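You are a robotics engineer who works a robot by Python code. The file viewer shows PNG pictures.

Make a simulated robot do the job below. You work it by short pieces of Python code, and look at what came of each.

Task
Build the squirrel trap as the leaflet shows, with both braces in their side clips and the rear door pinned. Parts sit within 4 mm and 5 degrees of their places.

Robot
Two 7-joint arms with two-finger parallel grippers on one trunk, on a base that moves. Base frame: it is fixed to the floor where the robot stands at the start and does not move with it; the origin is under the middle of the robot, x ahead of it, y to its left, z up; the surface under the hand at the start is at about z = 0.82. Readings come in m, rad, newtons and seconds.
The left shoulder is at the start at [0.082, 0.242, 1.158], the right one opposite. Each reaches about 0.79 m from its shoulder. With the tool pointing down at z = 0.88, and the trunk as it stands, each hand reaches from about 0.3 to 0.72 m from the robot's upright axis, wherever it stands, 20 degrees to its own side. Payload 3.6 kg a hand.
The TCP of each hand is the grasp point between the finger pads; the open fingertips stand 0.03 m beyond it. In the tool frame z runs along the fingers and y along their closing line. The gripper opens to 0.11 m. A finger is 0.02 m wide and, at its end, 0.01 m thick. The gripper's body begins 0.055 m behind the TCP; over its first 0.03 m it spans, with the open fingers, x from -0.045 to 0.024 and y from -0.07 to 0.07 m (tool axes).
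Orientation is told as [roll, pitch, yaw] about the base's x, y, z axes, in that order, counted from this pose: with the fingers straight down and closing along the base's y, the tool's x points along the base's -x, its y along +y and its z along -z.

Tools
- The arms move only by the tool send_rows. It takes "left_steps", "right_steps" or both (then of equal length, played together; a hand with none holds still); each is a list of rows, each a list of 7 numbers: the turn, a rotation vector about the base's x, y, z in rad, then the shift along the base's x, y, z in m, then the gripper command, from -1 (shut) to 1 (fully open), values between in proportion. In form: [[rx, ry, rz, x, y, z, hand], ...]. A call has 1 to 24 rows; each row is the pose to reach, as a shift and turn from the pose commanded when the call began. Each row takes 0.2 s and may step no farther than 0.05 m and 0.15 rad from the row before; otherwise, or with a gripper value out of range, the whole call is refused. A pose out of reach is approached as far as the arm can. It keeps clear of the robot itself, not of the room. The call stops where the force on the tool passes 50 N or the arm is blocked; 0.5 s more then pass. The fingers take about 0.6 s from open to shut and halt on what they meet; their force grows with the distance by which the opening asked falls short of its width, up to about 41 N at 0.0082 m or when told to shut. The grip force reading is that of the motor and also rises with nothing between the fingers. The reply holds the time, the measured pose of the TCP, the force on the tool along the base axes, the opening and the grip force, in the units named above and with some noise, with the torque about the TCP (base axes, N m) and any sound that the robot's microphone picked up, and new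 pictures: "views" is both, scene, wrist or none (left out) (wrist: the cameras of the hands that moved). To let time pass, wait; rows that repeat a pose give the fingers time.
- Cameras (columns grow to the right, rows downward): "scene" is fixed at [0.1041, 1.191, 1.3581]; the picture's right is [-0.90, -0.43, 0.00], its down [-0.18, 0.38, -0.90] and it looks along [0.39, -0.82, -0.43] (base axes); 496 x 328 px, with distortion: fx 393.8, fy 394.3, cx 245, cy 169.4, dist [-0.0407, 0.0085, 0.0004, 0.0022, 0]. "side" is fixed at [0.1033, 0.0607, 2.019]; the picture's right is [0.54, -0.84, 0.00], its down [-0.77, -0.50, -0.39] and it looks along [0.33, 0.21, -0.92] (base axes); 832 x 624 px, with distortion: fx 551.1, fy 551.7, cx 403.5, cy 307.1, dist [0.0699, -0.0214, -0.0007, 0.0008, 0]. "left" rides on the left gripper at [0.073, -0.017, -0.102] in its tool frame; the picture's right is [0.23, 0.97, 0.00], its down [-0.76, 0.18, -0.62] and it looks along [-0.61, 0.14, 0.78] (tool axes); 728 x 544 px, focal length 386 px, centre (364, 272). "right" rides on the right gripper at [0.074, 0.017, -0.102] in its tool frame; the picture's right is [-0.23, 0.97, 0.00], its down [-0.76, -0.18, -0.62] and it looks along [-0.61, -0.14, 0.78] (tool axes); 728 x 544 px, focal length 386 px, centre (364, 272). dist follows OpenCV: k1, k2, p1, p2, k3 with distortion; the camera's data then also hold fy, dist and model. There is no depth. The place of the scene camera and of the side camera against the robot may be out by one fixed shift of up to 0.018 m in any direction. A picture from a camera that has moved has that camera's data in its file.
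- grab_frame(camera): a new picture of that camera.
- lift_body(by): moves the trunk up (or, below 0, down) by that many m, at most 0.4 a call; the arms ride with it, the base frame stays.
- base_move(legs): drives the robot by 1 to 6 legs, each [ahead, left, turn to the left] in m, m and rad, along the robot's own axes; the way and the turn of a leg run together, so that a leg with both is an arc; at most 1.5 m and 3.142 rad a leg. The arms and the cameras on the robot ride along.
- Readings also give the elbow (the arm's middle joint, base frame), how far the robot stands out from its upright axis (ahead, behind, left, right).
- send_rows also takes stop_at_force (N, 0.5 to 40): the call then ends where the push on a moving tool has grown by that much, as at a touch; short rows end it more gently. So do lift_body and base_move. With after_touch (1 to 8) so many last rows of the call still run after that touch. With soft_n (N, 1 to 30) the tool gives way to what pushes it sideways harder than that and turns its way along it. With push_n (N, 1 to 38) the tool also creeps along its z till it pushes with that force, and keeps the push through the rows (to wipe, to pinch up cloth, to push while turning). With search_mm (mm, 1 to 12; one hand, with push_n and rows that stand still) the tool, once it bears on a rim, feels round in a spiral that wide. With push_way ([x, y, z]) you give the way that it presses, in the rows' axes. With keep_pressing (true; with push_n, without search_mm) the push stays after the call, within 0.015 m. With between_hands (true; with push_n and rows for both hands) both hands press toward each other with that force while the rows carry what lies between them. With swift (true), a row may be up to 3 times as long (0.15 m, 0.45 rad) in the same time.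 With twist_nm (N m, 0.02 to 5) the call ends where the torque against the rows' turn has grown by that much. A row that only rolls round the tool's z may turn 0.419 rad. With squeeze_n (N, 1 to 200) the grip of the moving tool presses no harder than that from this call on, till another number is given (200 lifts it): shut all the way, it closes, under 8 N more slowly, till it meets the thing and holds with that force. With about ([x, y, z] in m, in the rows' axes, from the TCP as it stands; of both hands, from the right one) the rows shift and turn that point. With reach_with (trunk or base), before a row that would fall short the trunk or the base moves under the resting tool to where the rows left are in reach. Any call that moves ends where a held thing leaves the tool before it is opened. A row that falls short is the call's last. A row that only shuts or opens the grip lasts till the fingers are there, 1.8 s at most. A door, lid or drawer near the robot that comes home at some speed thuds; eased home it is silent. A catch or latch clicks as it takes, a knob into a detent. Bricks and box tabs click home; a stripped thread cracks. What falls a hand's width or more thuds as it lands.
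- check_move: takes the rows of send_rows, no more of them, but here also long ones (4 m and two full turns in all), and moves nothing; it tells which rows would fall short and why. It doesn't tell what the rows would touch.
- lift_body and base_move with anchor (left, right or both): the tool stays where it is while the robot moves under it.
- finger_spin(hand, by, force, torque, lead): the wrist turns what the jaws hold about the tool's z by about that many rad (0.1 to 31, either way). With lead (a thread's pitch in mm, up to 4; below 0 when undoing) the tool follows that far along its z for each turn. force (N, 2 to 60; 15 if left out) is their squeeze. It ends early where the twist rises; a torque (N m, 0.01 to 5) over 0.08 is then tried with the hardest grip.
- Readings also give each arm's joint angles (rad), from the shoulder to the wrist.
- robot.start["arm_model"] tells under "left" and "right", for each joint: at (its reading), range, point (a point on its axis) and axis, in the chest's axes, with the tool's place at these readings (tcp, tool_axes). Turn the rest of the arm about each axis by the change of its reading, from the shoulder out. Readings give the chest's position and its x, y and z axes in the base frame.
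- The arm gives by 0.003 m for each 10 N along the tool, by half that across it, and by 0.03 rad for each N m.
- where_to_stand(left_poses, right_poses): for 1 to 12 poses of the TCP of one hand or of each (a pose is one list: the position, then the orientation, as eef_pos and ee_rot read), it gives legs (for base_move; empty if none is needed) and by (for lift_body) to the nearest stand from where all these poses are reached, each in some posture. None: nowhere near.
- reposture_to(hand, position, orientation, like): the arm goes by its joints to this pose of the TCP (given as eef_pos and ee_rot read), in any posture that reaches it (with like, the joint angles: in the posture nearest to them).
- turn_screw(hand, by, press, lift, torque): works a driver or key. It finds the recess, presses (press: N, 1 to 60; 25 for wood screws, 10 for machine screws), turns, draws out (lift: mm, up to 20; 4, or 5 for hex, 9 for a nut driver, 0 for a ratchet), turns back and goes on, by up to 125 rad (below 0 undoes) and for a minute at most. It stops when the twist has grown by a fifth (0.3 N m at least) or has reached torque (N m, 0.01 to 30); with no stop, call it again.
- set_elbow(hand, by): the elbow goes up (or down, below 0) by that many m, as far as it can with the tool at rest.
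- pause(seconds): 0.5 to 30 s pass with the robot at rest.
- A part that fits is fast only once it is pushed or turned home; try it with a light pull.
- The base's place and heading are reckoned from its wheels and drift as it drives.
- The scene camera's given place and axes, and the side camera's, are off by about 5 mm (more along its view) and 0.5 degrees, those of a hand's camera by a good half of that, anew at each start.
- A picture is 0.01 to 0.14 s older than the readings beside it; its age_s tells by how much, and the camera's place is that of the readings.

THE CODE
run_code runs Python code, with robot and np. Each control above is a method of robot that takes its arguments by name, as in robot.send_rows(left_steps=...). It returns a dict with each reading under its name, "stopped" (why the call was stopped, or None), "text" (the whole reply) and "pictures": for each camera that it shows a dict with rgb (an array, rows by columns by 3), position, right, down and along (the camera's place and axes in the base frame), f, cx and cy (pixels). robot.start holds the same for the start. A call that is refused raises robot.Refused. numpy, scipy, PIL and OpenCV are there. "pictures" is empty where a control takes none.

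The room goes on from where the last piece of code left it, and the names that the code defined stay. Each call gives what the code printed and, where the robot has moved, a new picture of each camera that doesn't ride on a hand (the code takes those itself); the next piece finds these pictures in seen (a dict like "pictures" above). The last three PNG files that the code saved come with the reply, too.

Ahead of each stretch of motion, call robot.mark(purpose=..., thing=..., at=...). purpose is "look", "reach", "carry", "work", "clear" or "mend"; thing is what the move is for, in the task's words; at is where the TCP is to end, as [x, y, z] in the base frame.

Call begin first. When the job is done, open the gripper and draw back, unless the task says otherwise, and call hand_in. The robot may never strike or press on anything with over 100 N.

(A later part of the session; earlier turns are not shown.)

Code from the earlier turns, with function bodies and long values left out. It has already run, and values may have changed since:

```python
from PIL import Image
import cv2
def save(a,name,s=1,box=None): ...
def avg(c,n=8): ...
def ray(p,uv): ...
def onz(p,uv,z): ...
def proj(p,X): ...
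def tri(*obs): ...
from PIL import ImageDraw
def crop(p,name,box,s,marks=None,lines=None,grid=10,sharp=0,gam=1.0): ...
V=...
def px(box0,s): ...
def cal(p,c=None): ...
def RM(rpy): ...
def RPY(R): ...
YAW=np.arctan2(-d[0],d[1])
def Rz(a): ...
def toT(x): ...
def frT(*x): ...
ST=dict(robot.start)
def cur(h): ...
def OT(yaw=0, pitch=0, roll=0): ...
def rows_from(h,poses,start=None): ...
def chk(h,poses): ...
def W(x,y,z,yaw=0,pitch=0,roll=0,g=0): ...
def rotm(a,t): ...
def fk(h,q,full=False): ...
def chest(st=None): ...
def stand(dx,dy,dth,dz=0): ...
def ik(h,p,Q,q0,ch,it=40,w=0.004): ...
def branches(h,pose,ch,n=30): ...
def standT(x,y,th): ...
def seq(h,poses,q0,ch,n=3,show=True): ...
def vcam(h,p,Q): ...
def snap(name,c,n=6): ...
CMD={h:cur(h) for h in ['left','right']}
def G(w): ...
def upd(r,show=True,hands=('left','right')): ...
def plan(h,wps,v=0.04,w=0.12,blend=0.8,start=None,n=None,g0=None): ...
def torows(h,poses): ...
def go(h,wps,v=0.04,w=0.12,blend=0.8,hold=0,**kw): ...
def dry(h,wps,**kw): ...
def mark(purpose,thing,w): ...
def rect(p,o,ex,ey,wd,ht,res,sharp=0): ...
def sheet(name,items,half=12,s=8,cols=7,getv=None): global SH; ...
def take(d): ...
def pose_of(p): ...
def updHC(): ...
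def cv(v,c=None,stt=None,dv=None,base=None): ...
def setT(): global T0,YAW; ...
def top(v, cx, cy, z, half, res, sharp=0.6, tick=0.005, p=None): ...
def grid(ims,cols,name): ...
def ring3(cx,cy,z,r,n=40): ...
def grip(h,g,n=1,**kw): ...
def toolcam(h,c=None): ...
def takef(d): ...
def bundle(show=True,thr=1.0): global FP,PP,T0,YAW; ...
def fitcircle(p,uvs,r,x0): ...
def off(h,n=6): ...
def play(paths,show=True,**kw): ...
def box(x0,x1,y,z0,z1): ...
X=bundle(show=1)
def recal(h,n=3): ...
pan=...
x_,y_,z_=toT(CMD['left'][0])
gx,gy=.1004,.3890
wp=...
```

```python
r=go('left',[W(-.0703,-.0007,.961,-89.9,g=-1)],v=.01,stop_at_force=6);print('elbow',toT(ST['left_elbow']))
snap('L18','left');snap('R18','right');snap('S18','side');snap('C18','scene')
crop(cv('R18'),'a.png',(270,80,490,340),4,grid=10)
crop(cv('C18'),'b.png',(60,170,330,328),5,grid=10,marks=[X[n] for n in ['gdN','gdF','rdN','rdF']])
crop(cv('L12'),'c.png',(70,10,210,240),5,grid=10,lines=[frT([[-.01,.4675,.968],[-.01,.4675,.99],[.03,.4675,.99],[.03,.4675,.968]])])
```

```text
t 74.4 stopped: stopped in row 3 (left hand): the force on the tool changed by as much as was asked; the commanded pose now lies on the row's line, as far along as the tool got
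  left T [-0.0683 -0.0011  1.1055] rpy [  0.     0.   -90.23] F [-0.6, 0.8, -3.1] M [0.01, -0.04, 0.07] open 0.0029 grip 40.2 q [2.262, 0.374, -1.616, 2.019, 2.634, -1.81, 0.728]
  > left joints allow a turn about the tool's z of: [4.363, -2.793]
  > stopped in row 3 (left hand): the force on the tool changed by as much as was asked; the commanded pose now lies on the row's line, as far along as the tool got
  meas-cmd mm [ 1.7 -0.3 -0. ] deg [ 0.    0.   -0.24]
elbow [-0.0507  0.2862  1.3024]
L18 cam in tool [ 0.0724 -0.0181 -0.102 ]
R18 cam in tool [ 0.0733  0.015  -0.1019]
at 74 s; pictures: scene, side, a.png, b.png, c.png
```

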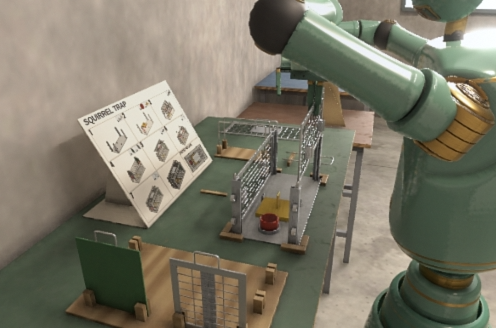

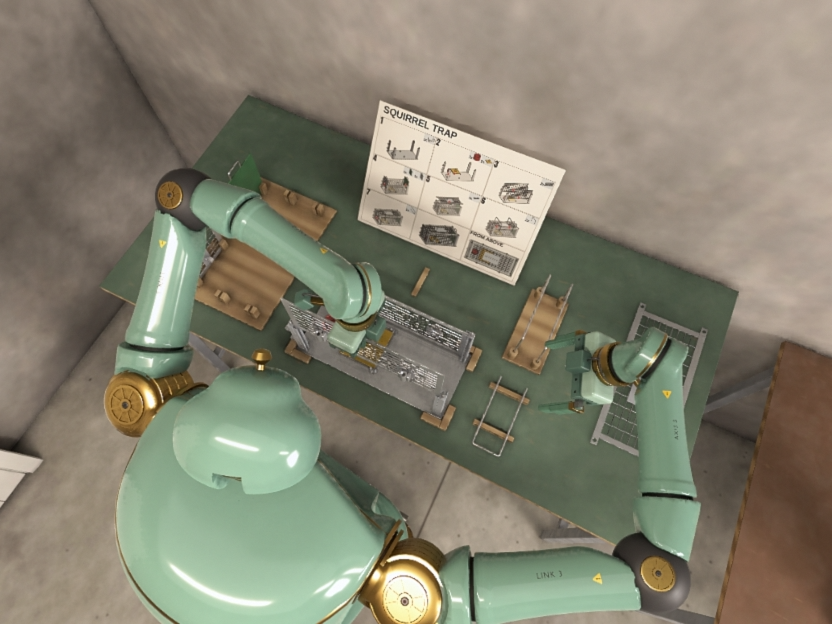

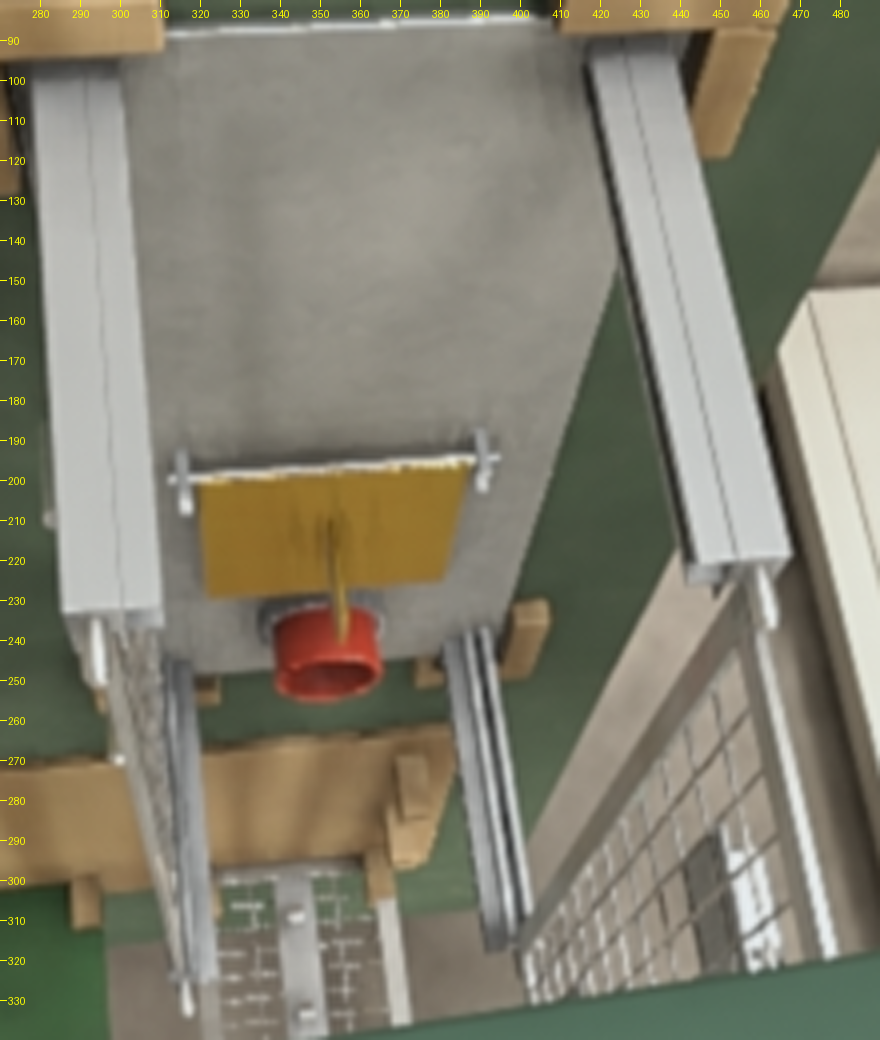

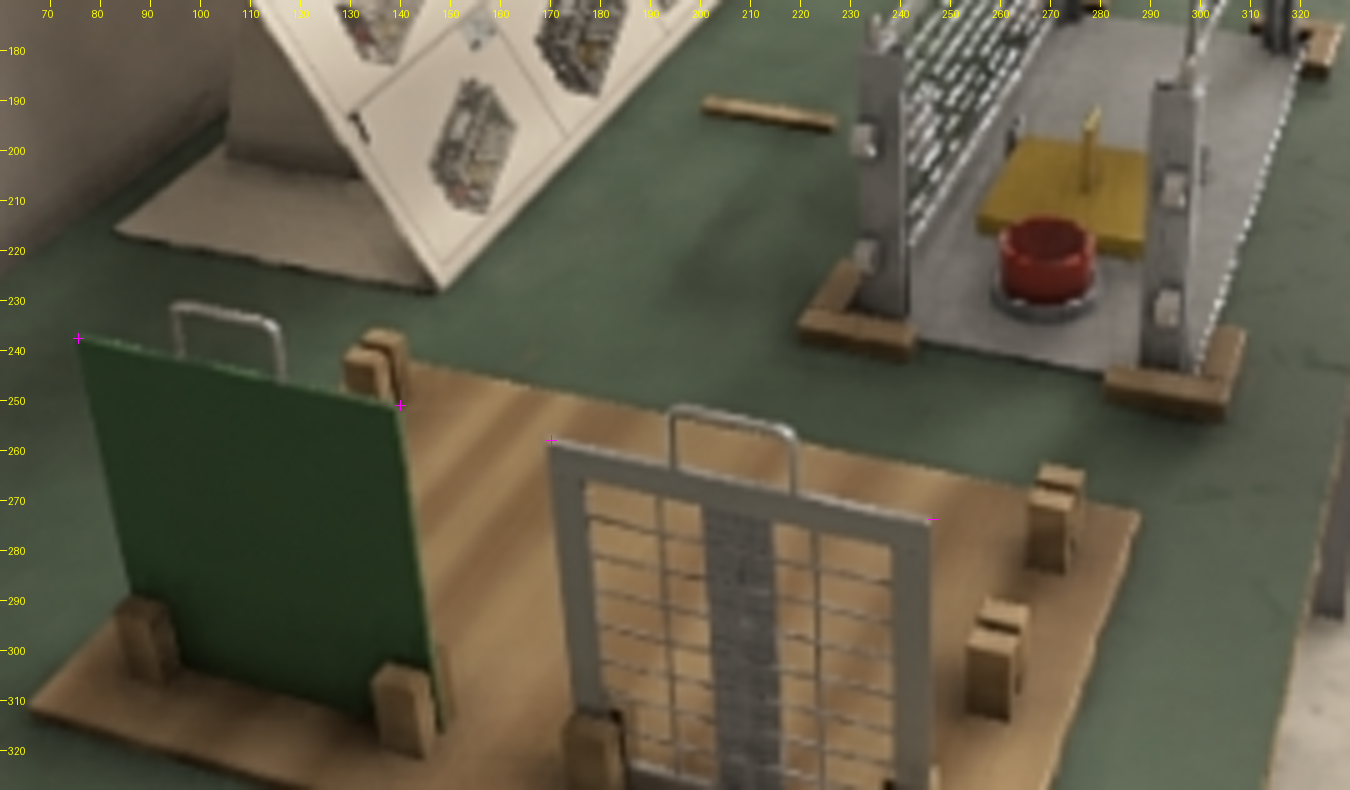

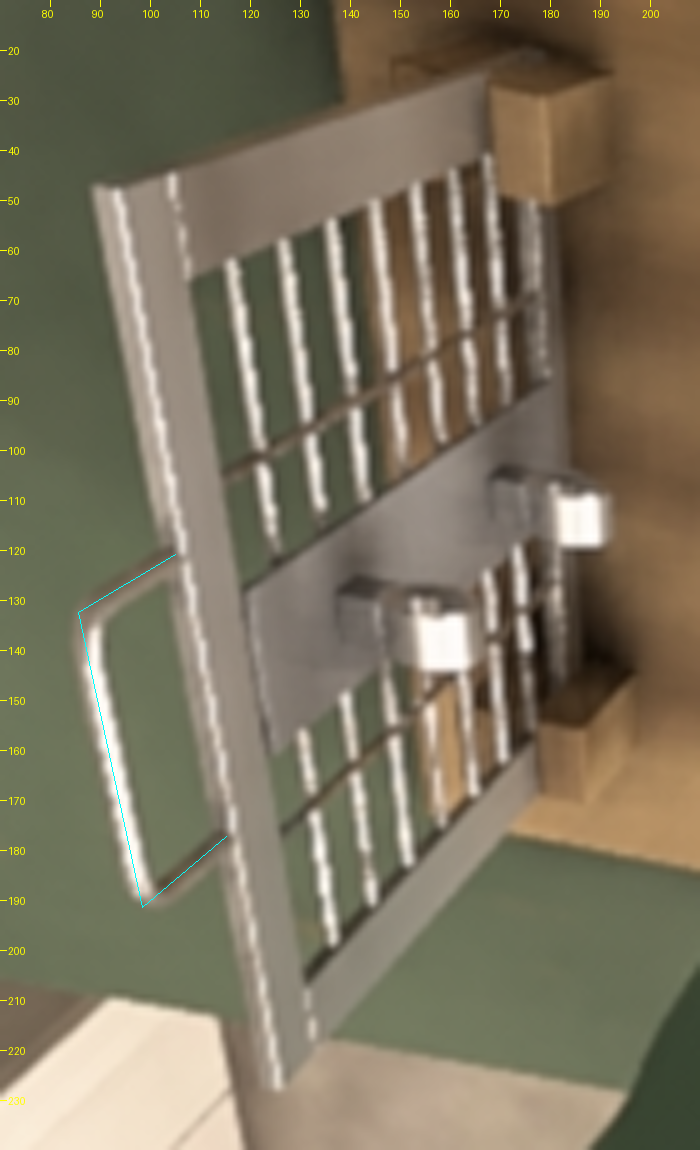

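```python
P_=[pan(-.07,0,.9615)]
a=[np.array(crop(cv(v),None,b,s,grid=10,sharp=.6,marks=m)) for v,b,s,m in [('R17',(435,205,485,255),12,[]),('R18',(435,205,485,255),12,[]),('R17',(380,295,420,335),15,[]),('R18',(380,295,420,335),15,[])]]
grid(a,2,'a.png')
a=[np.array(crop(cv(v),None,b,s,grid=10,sharp=.6,lines=l)) for v,b,s,l in [('S17',(270,285,320,335),12,[pan(-.07,0,.978)]),('S18',(270,285,320,335),12,P_),('S17',(415,360,465,410),12,[pan(-.07,0,.978)]),('S18',(415,360,465,410),12,P_)]]
grid(a,2,'b.png')
a=[np.array(crop(cv(v),None,(280,85,340,200),9,grid=10,sharp=.6,lines=l)) for v,l in [('C17',[pan(-.07,0,.978)]),('C18',P_),('C18',None)]]
grid(a,3,'c.png')
```

```text
at 74 s; pictures: a.png, b.png, c.png
```

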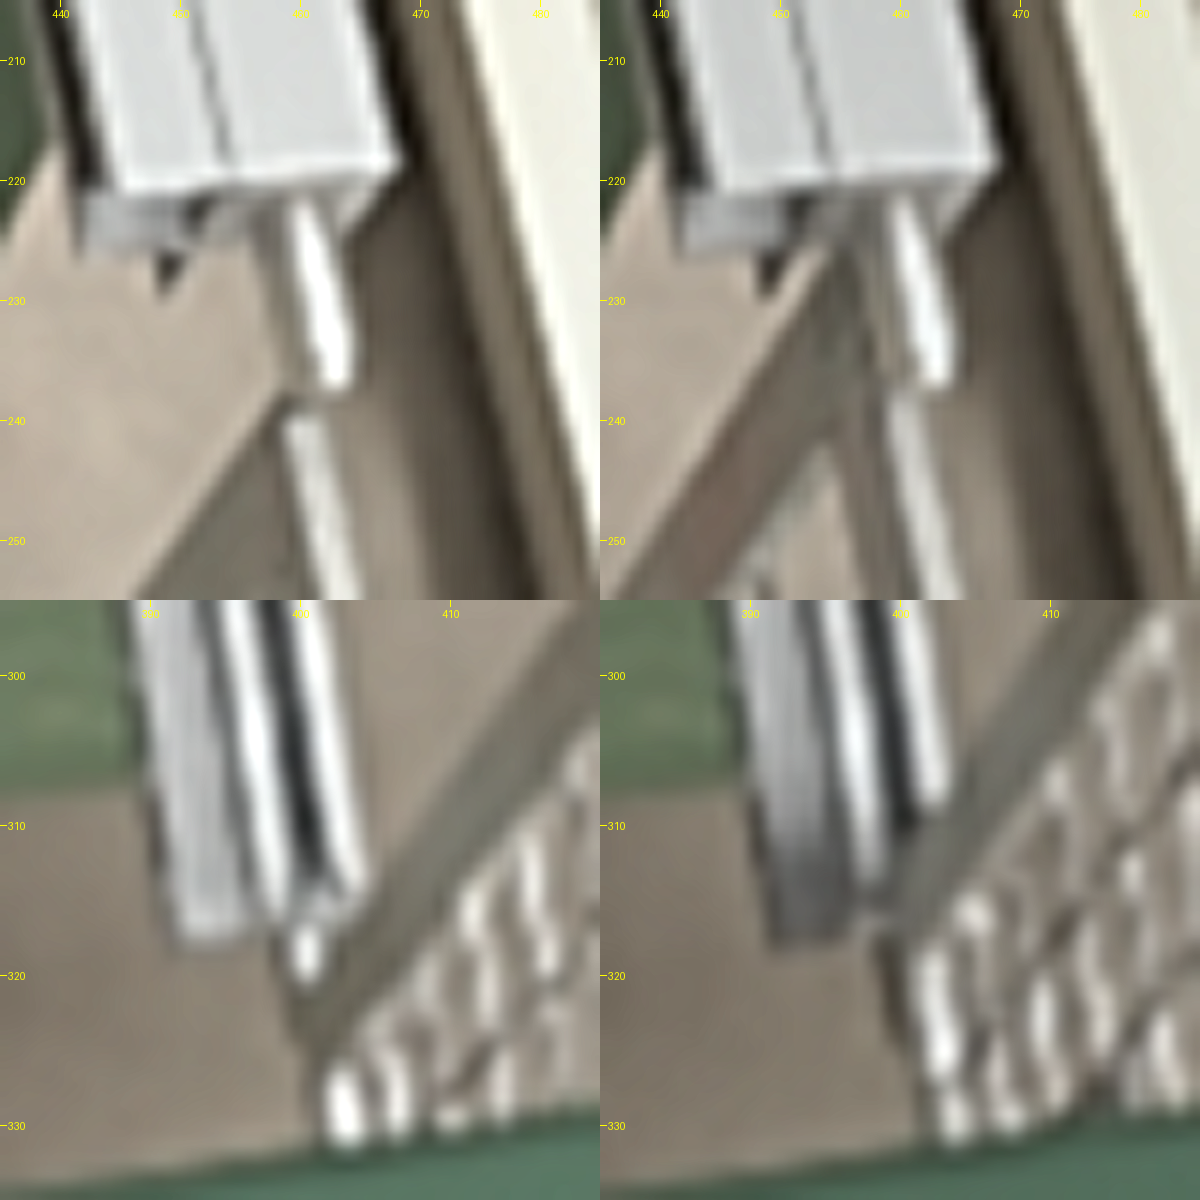

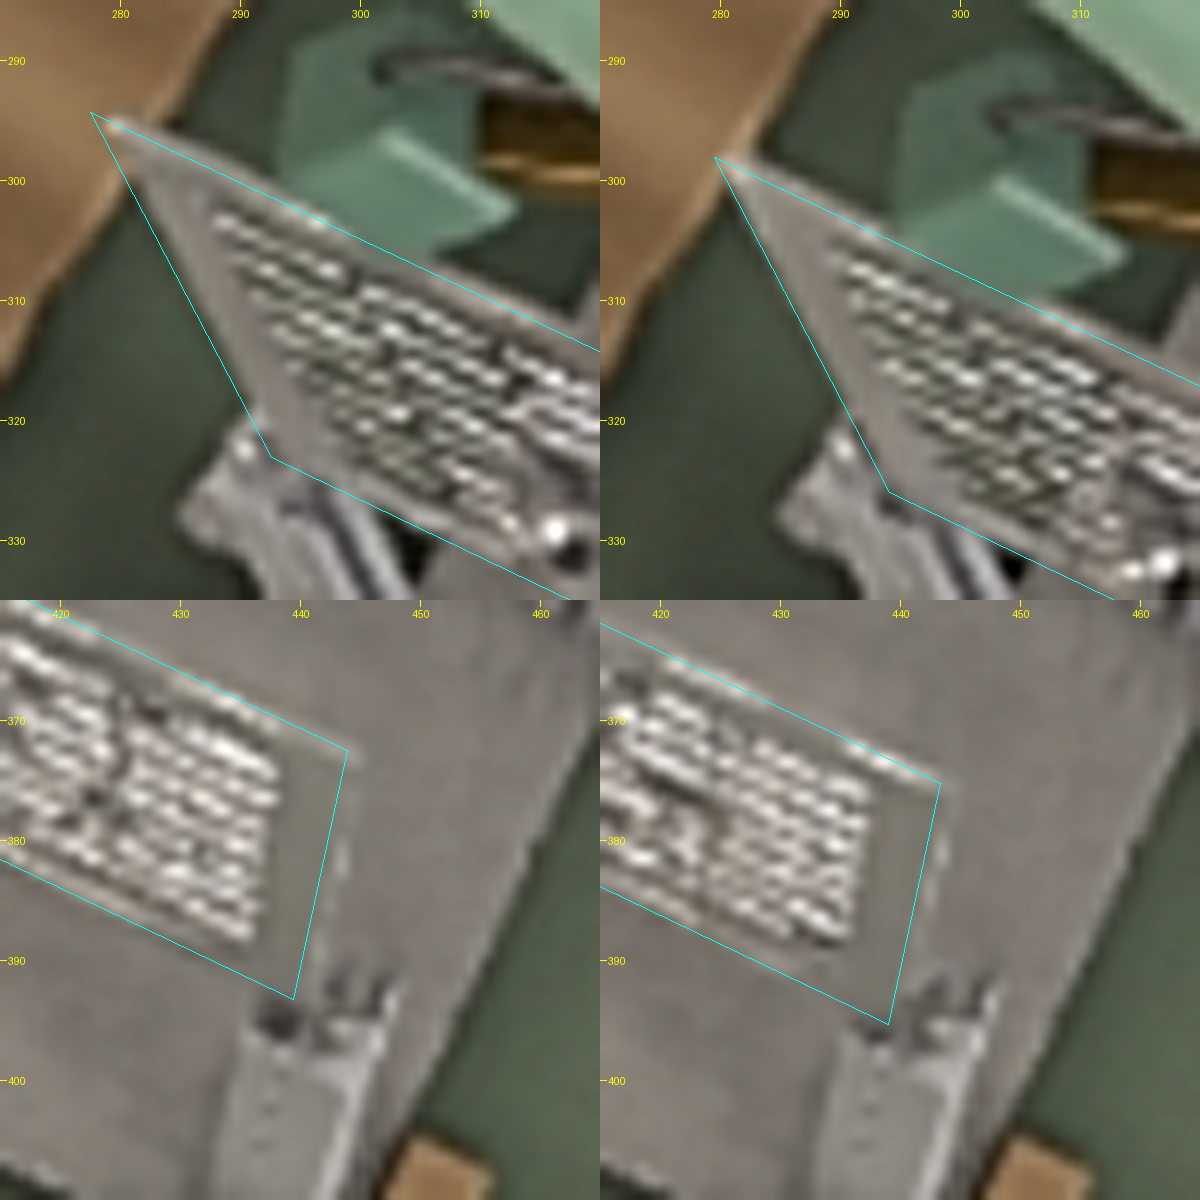

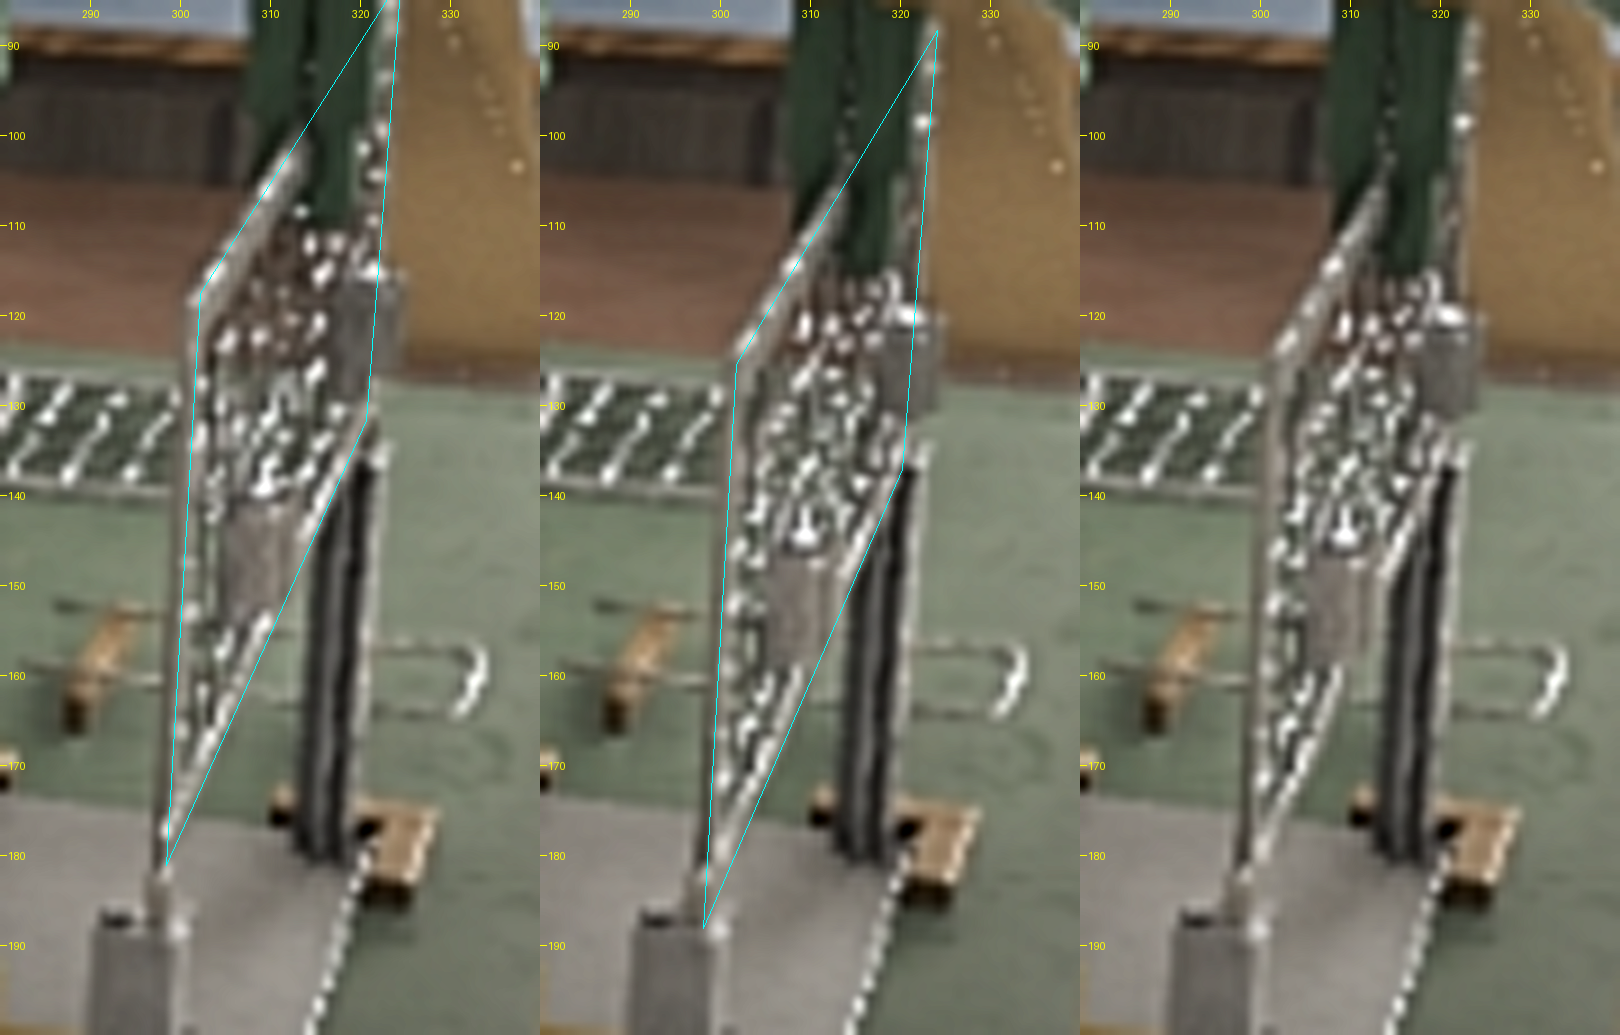

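```python
tc=toolcam('left')
def toolline(*pts): return np.array(pts,float)
ims=[]
for v in ['L14','L17','L18']:
    p=dict(tc,rgb=V[v]['rgb'])
    ims.append(np.array(crop(p,None,(320,0,450,260),4,grid=10,sharp=.6,lines=[toolline([.07,-.0015,.144],[-.1,-.0015,.144]),toolline([.07,-.0015,.004],[-.05,-.0015,.004])])))
grid(ims,3,'a.png')
crop(cv('L18'),'b.png',(100,0,628,400),3,grid=20,lines=[frT([[-.08,.1,.823],[-.08,-.18,.823],[.08,-.18,.823]]),pan(-.07,0,.963)[:2]])
def prof(p,A,B,nrm,w=3.0,n=41):
    s=np.linspace(0,1,40)[:,None]; q=proj(p,A+(B-A)*s); q2=proj(p,A+(B-A)*s+nrm*0.001)
    t=np.linspace(-w,w,n); uv=q[:,None,:]+(q2-q)[:,None,:]*t[None,:,None]-.5
    a=cv2.remap(p['rgb'].astype(np.float32),uv[...,0].astype(np.float32),uv[...,1].astype(np.float32),cv2.INTER_CUBIC)
    return t,a.mean(0)
def edge(p,A,B,nrm,w=5.0):
    t,a=prof(p,A,B,nrm,w,101); g=np.linalg.norm(np.gradient(a,axis=0),axis=1); i=g.argmax(); m=g>0.6*g[i]; m&=np.abs(t-t[i])<2.5
    return round(float((t[m]*g[m]).sum()/g[m].sum()),2),round(float(g[i]),2)
ey_=Rz(YAW)@[0,1,0]
for v,x,zb in [('S14',.07,.9775),('S17',-.07,.978),('S18',-.07,.964)]:
    print(v,[(y,edge(cv(v),frT(x,y,zb+.03),frT(x,y,zb+.11),ey_)) for y in [.1627,.1627-.014,-.1627+.014,-.1627]])
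```

```text
S14 [(0.1627, (-0.71, 2.45)), (0.1487, (-1.21, 0.94)), (-0.1487, (-1.6, 1.61)), (-0.1627, (-1.76, 3.81))]
S17 [(0.1627, (-2.52, 2.12)), (0.1487, (-4.58, 0.45)), (-0.1487, (-4.4, 3.21)), (-0.1627, (-1.83, 1.32))]
S18 [(0.1627, (-0.7, 1.93)), (0.1487, (-4.09, 0.65)), (-0.1487, (-4.33, 3.27)), (-0.1627, (-1.55, 1.6))]
at 74 s; pictures: a.png, b.png
```

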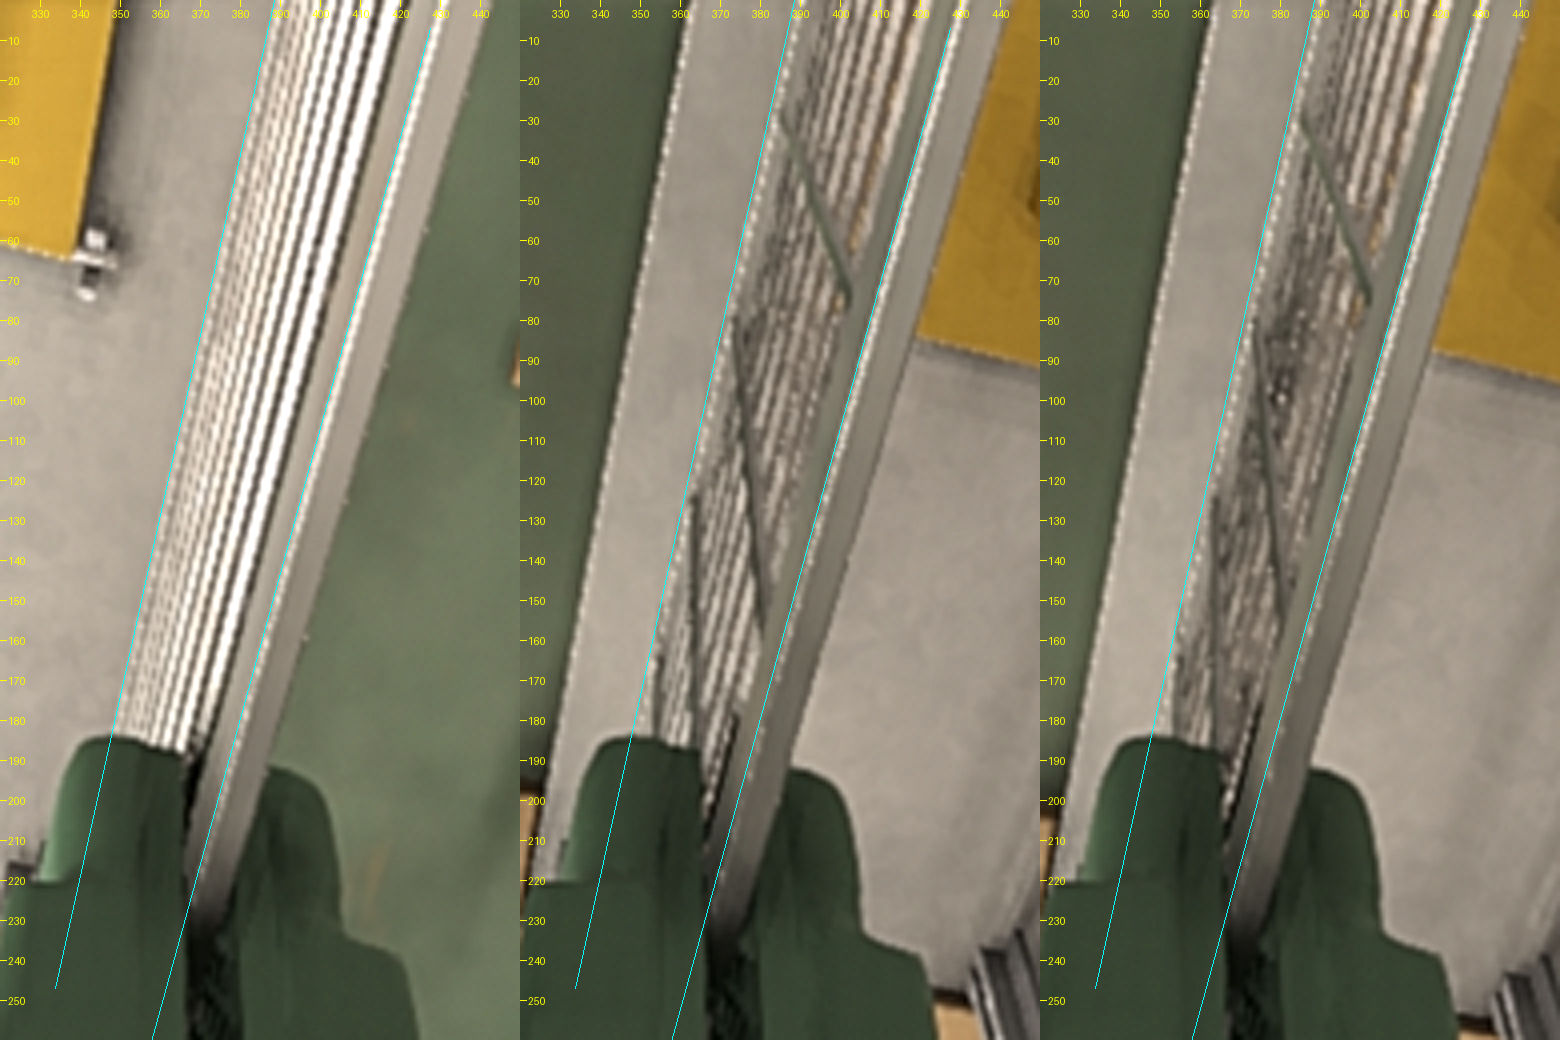

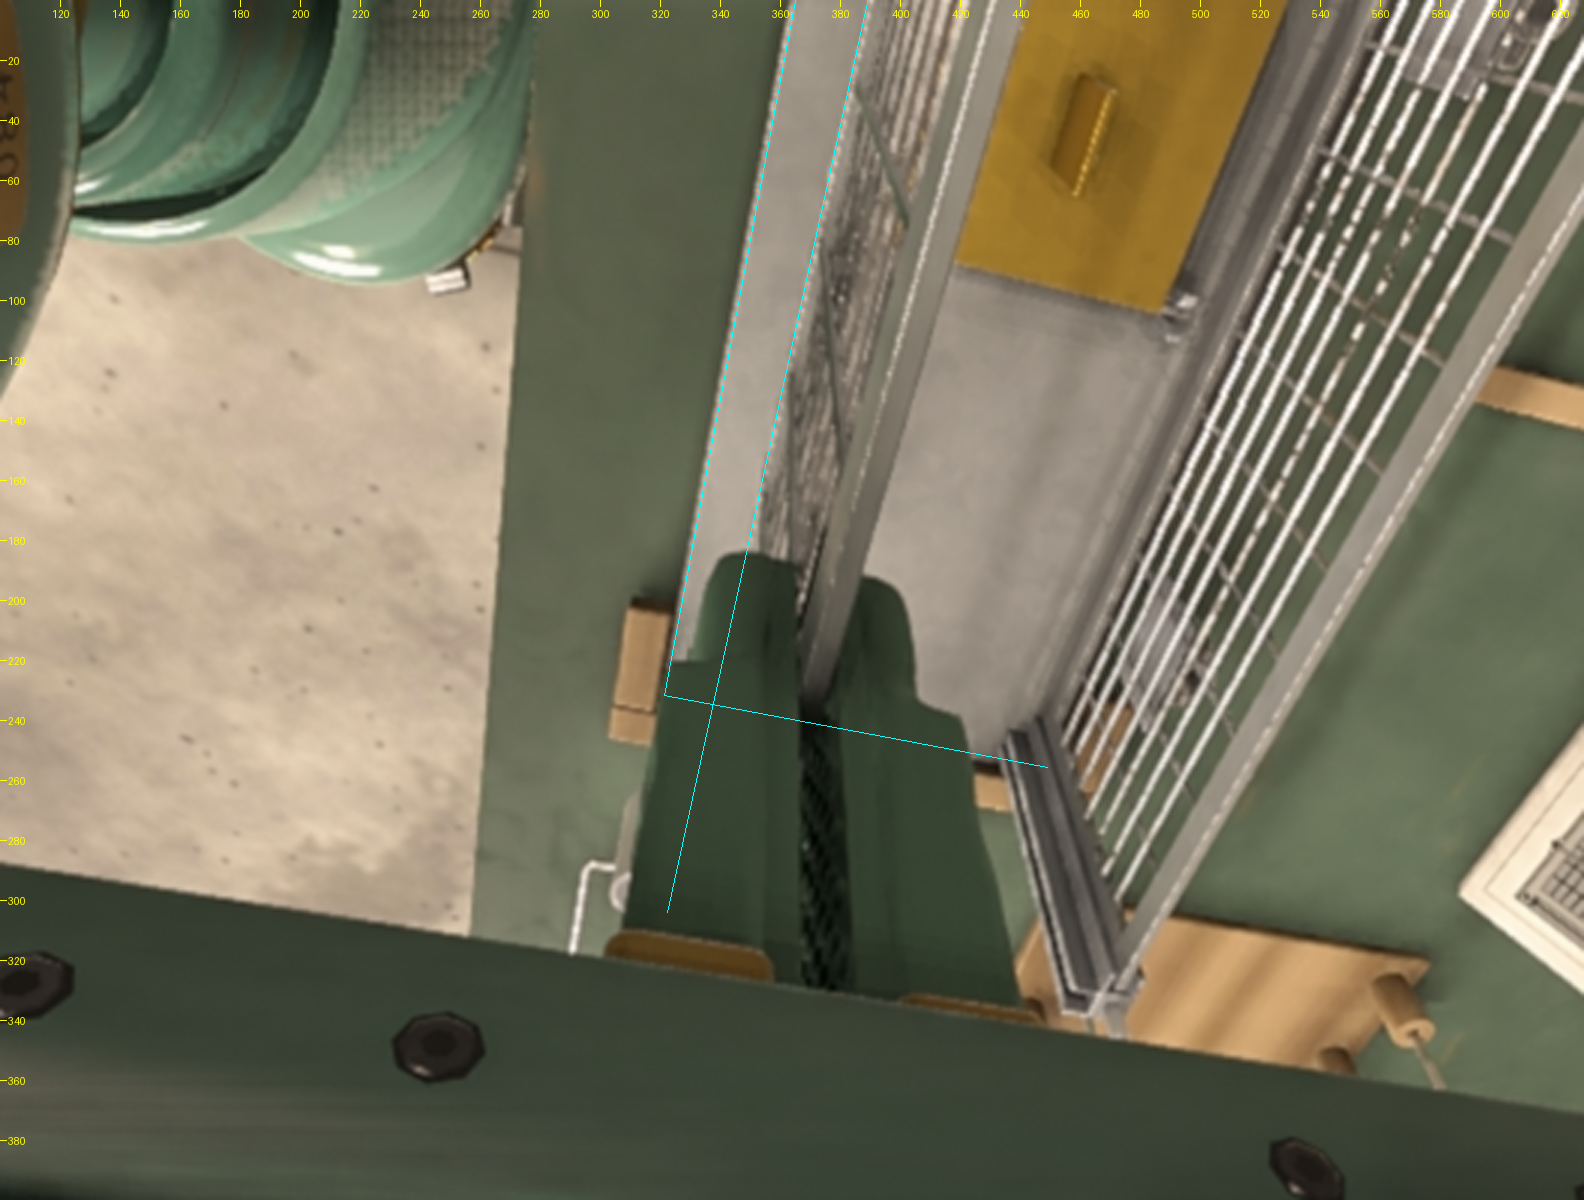

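```python
for uv in [(385.5,31),(373.2,82),(363.7,123),(355,160)]:
    print([onz(tc,uv,z).round(4) for z in (.130,.134)])
for uv in [(402,75),(381,159)]:
    print([onz(tc,uv,z).round(4) for z in (.014,.018)])
# wires of the seated far panel and of panel 2 in its rack
def side(v,o,ex,wd,ht,res=.00025): return rect(cv(v),o,ex,np.array([0,0,-1.]),wd,ht,res,sharp=.6)
a=side('L18',frT(.07,.17,.98),Rz(YAW)@[0,-1,0],.34,.165)
b=side('L5',frT(-.0697,.3085,.98),Rz(YAW)@[1,0,0],.34,.165)
im=Image.fromarray(np.vstack([a,b]));d=ImageDraw.Draw(im)
for k in range(-17,18): d.line([680+k*40,0,680+k*40,10 if k else 40],fill=(255,0,255)); d.line([680+k*40,660,680+k*40,670 if k else 700],fill=(255,0,255))
im.save('a.png')
```

```text
[array([ 0.0503, -0.0006,  0.13  ]), array([ 0.0499, -0.0003,  0.134 ])]
[array([ 0.0252, -0.001 ,  0.13  ]), array([ 0.0244, -0.0007,  0.134 ])]
[array([ 0.0023, -0.0011,  0.13  ]), array([ 0.001 , -0.0008,  0.134 ])]
[array([-0.0212, -0.0014,  0.13  ]), array([-0.0229, -0.0011,  0.134 ])]
[array([ 0.0531, -0.0019,  0.014 ]), array([ 0.0524, -0.0013,  0.018 ])]
[array([ 0.0283, -0.0015,  0.014 ]), array([ 0.0267, -0.0009,  0.018 ])]
at 74 s; pictures: a.png
```

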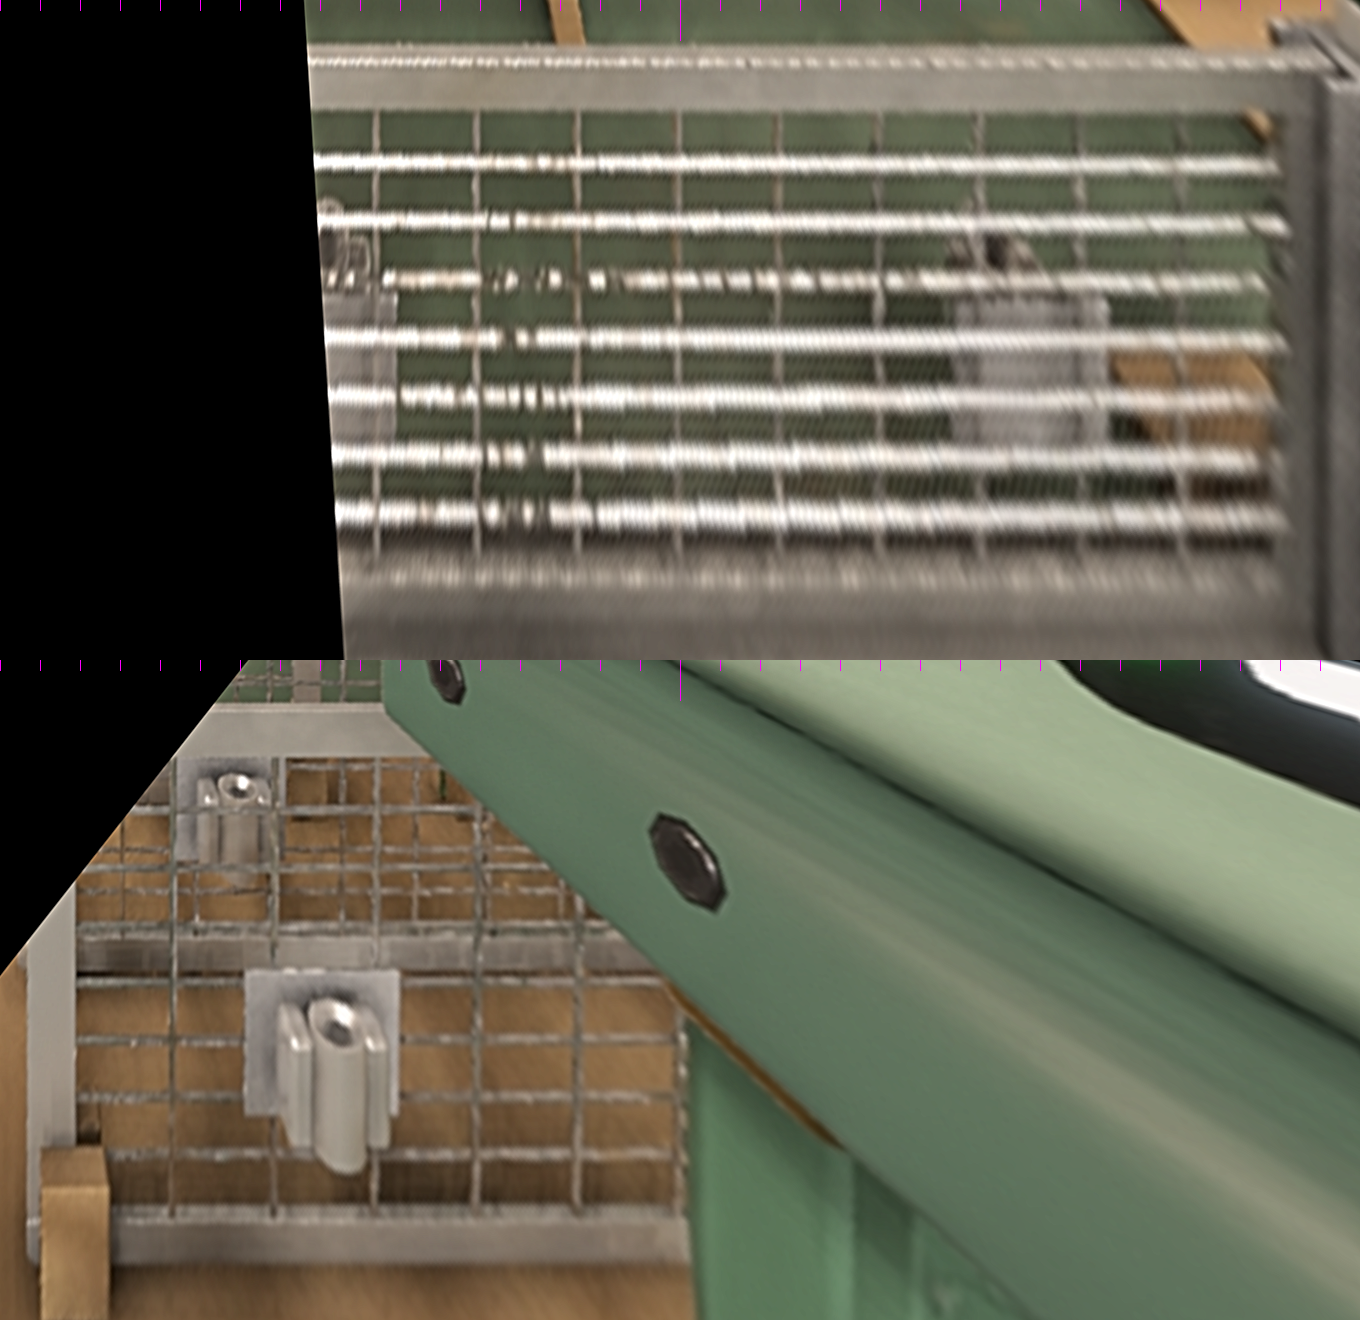

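```python
x_,y_,z_=toT(CMD['left'][0]); print(x_,y_,z_)
r=go('left',[W(-.0708,y_,z_+.0025,-89.8,g=-1),W(-.0718,-.0006,z_+.0025,-89.7,g=-1)],v=.003,blend=0)
r=go('left',[W(-.0715,-.0006,.961,-89.75,g=-1)],v=.01,stop_at_force=6);print('elbow',toT(ST['left_elbow']))
snap('L19','left');snap('R19','right');snap('S19','side');snap('C19','scene')
crop(cv('R19'),'a.png',(270,80,490,340),4,grid=10)
crop(cv('C19'),'b.png',(200,110,350,260),7,grid=10)
```

```text
-0.07002562640849812 -0.0007914578638338335 1.105503424857643
t 75.3 stopped: None
  left T [-0.0709 -0.0019  1.1071] rpy [ -0.11   0.06 -89.72] F [-0.5, 0.0, -4.4] M [0.0, 0.01, 0.0] open 0.0029 grip 41.0 q [2.271, 0.374, -1.616, 2.021, 2.642, -1.808, 0.737]
  > left joints allow a turn about the tool's z of: [4.363, -2.793]
  meas-cmd mm [ 0.9 -1.3 -0.9] deg [ 0.06  0.11 -0.02]
t 82.0 stopped: stopped in row 17 (left hand): the force on the tool changed by as much as was asked; the commanded pose now lies on the row's line, as far along as the tool got
  left T [-0.0715 -0.0025  0.9665] rpy [  0.     0.34 -89.66] F [1.0, 2.0, -4.2] M [-0.13, -0.12, -0.21] open 0.0029 grip 41.1 q [1.967, 0.346, -1.775, 2.135, 2.168, -1.621, 0.789]
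  > left joints allow a turn about the tool's z of: [4.538, -3.142]
  > stopped in row 17 (left hand): the force on the tool changed by as much as was asked; the commanded pose now lies on the row's line, as far along as the tool got
  meas-cmd mm [-0.  -1.9 -0. ] deg [0.34 0.   0.09]
elbow [-0.0162  0.2765  1.214 ]
L19 cam in tool [ 0.0746 -0.0161 -0.1025]
R19 cam in tool [ 0.0734  0.015  -0.1018]
at 82 s; pictures: scene, side, a.png, b.png
```

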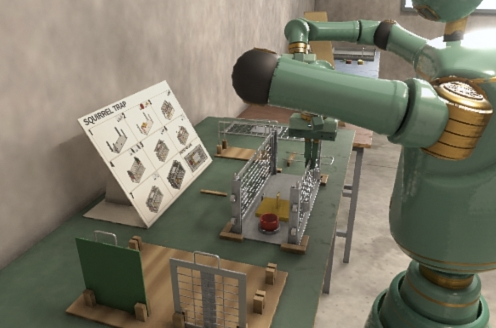

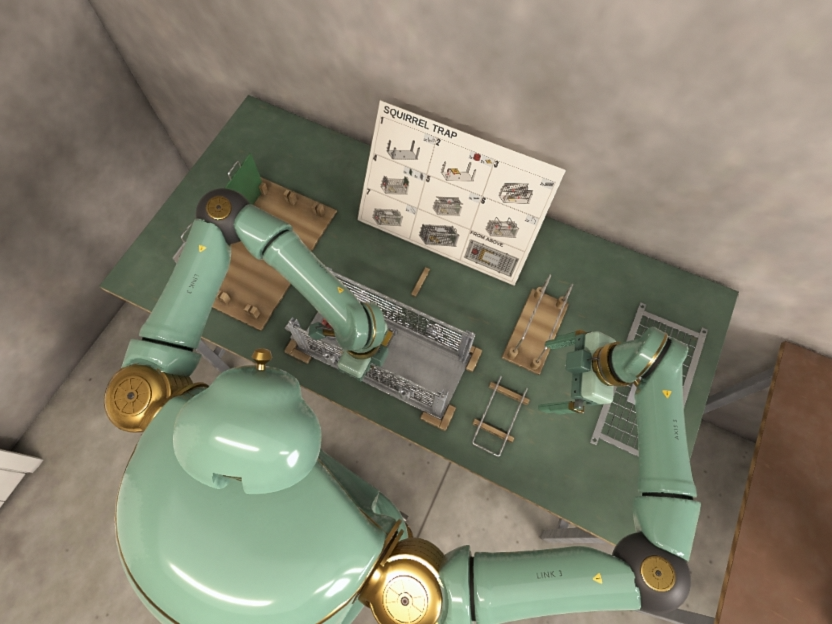

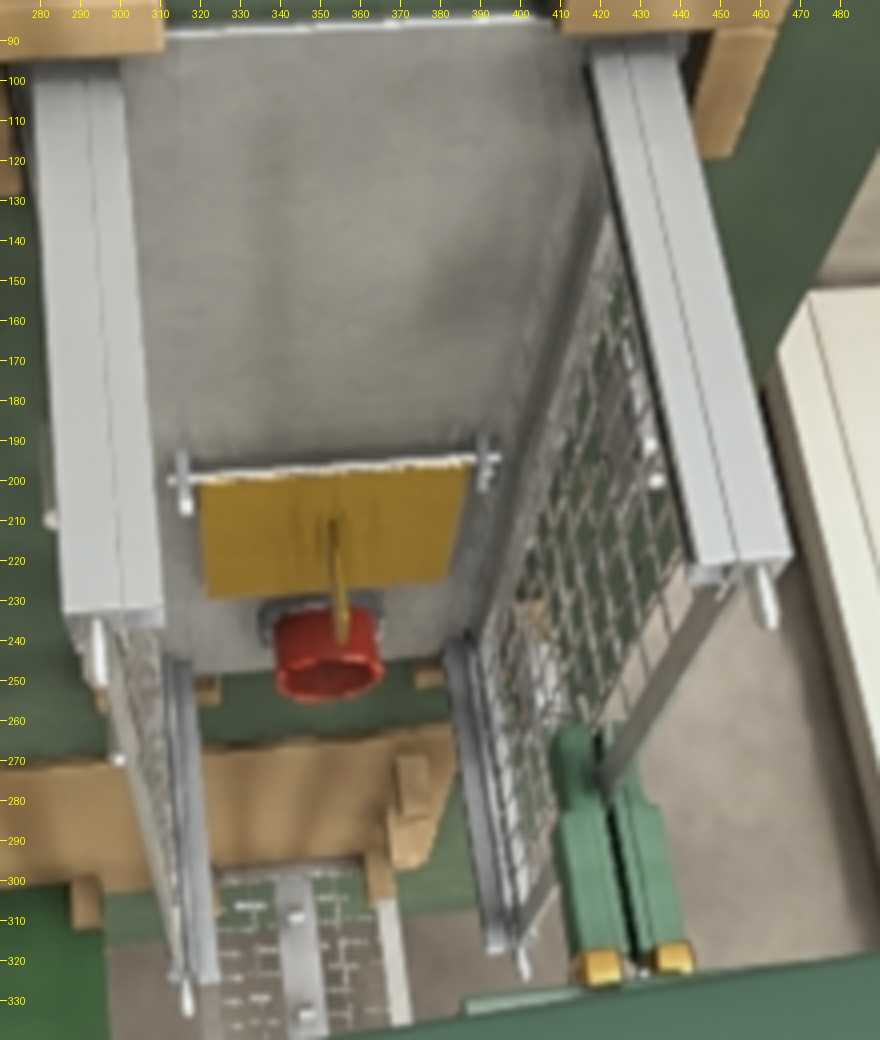

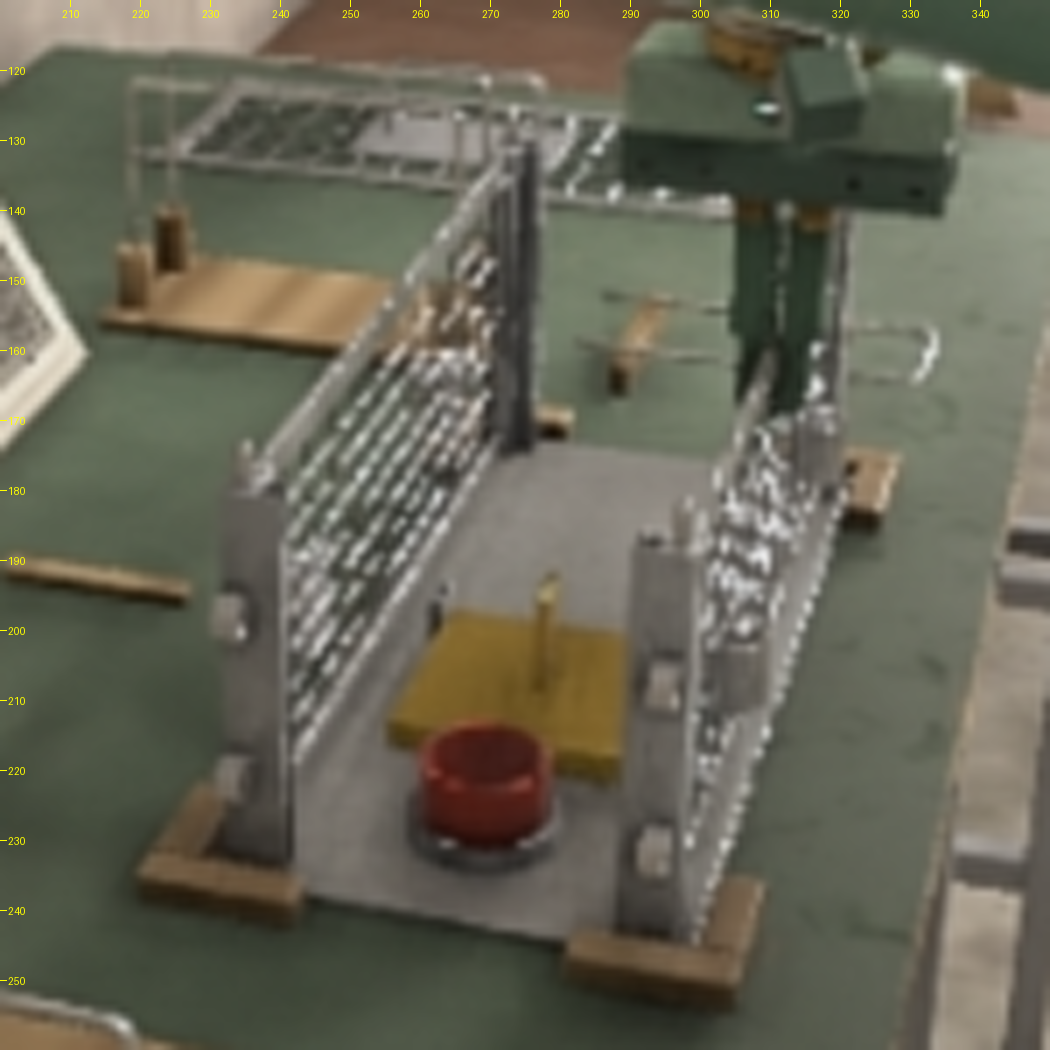

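```python
x_,y_,z_=toT(CMD['left'][0])
mark('clear','second side panel',W(x_,y_,1.04))
r=grip('left',G(.03))
gx,gy=.1903,.4690
wp=[W(x_,y_,1.05,-90,g=G(.03)),W(.08,.27,1.09,-35,g=G(.035)),W(gx,gy,1.07,0,g=G(.04)),W(gx,gy,1.04,0,g=G(.04))]
dry('left',wp)
mark('reach','green front door',W(gx,gy,.98))
r=go('left',wp,w=.13,blend=.7);print('elbow',toT(ST['left_elbow']))
snap('L20','left')
crop(cv('L20'),'a.png',(200,0,560,340),3,grid=20,lines=[box(.1272,.2537,.4682,.8275,.9685)])
sheet('b.png',[('L20',n,X[n]) for n in ['gdN','gdF','rackF','lfBL']],getv=cv)
```

```text
t 82.6 stopped: None
  left T [-0.0718 -0.0026  0.9667] rpy [  0.     0.34 -89.66] F [-0.1, 0.0, -0.3] M [0.01, 0.0, 0.03] open 0.03 grip 0.0 q [1.967, 0.347, -1.775, 2.135, 2.168, -1.621, 0.789]
  > left joints allow a turn about the tool's z of: [4.538, -3.142]
  meas-cmd mm [-0.3 -2.   0.2] deg [0.34 0.   0.09]
19 rows; every row is in reach
t 86.9 stopped: None
  left T [0.1909 0.4673 1.0407] rpy [-0.06  0.06 -0.05] F [-1.1, 0.1, 0.9] M [0.01, -0.03, 0.0] open 0.04 grip 0.1 q [2.084, 0.949, -1.957, 0.88, 2.436, -1.972, 0.661]
  > left joints allow a turn about the tool's z of: [3.84, -2.443]
  meas-cmd mm [ 0.6 -1.7  0.7] deg [-0.06  0.06 -0.05]
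elbow [-0.0996  0.4434  1.2138]
L20 cam in tool [ 0.0747 -0.0156 -0.1011]
at 87 s; pictures: scene, side, a.png, b.png
```

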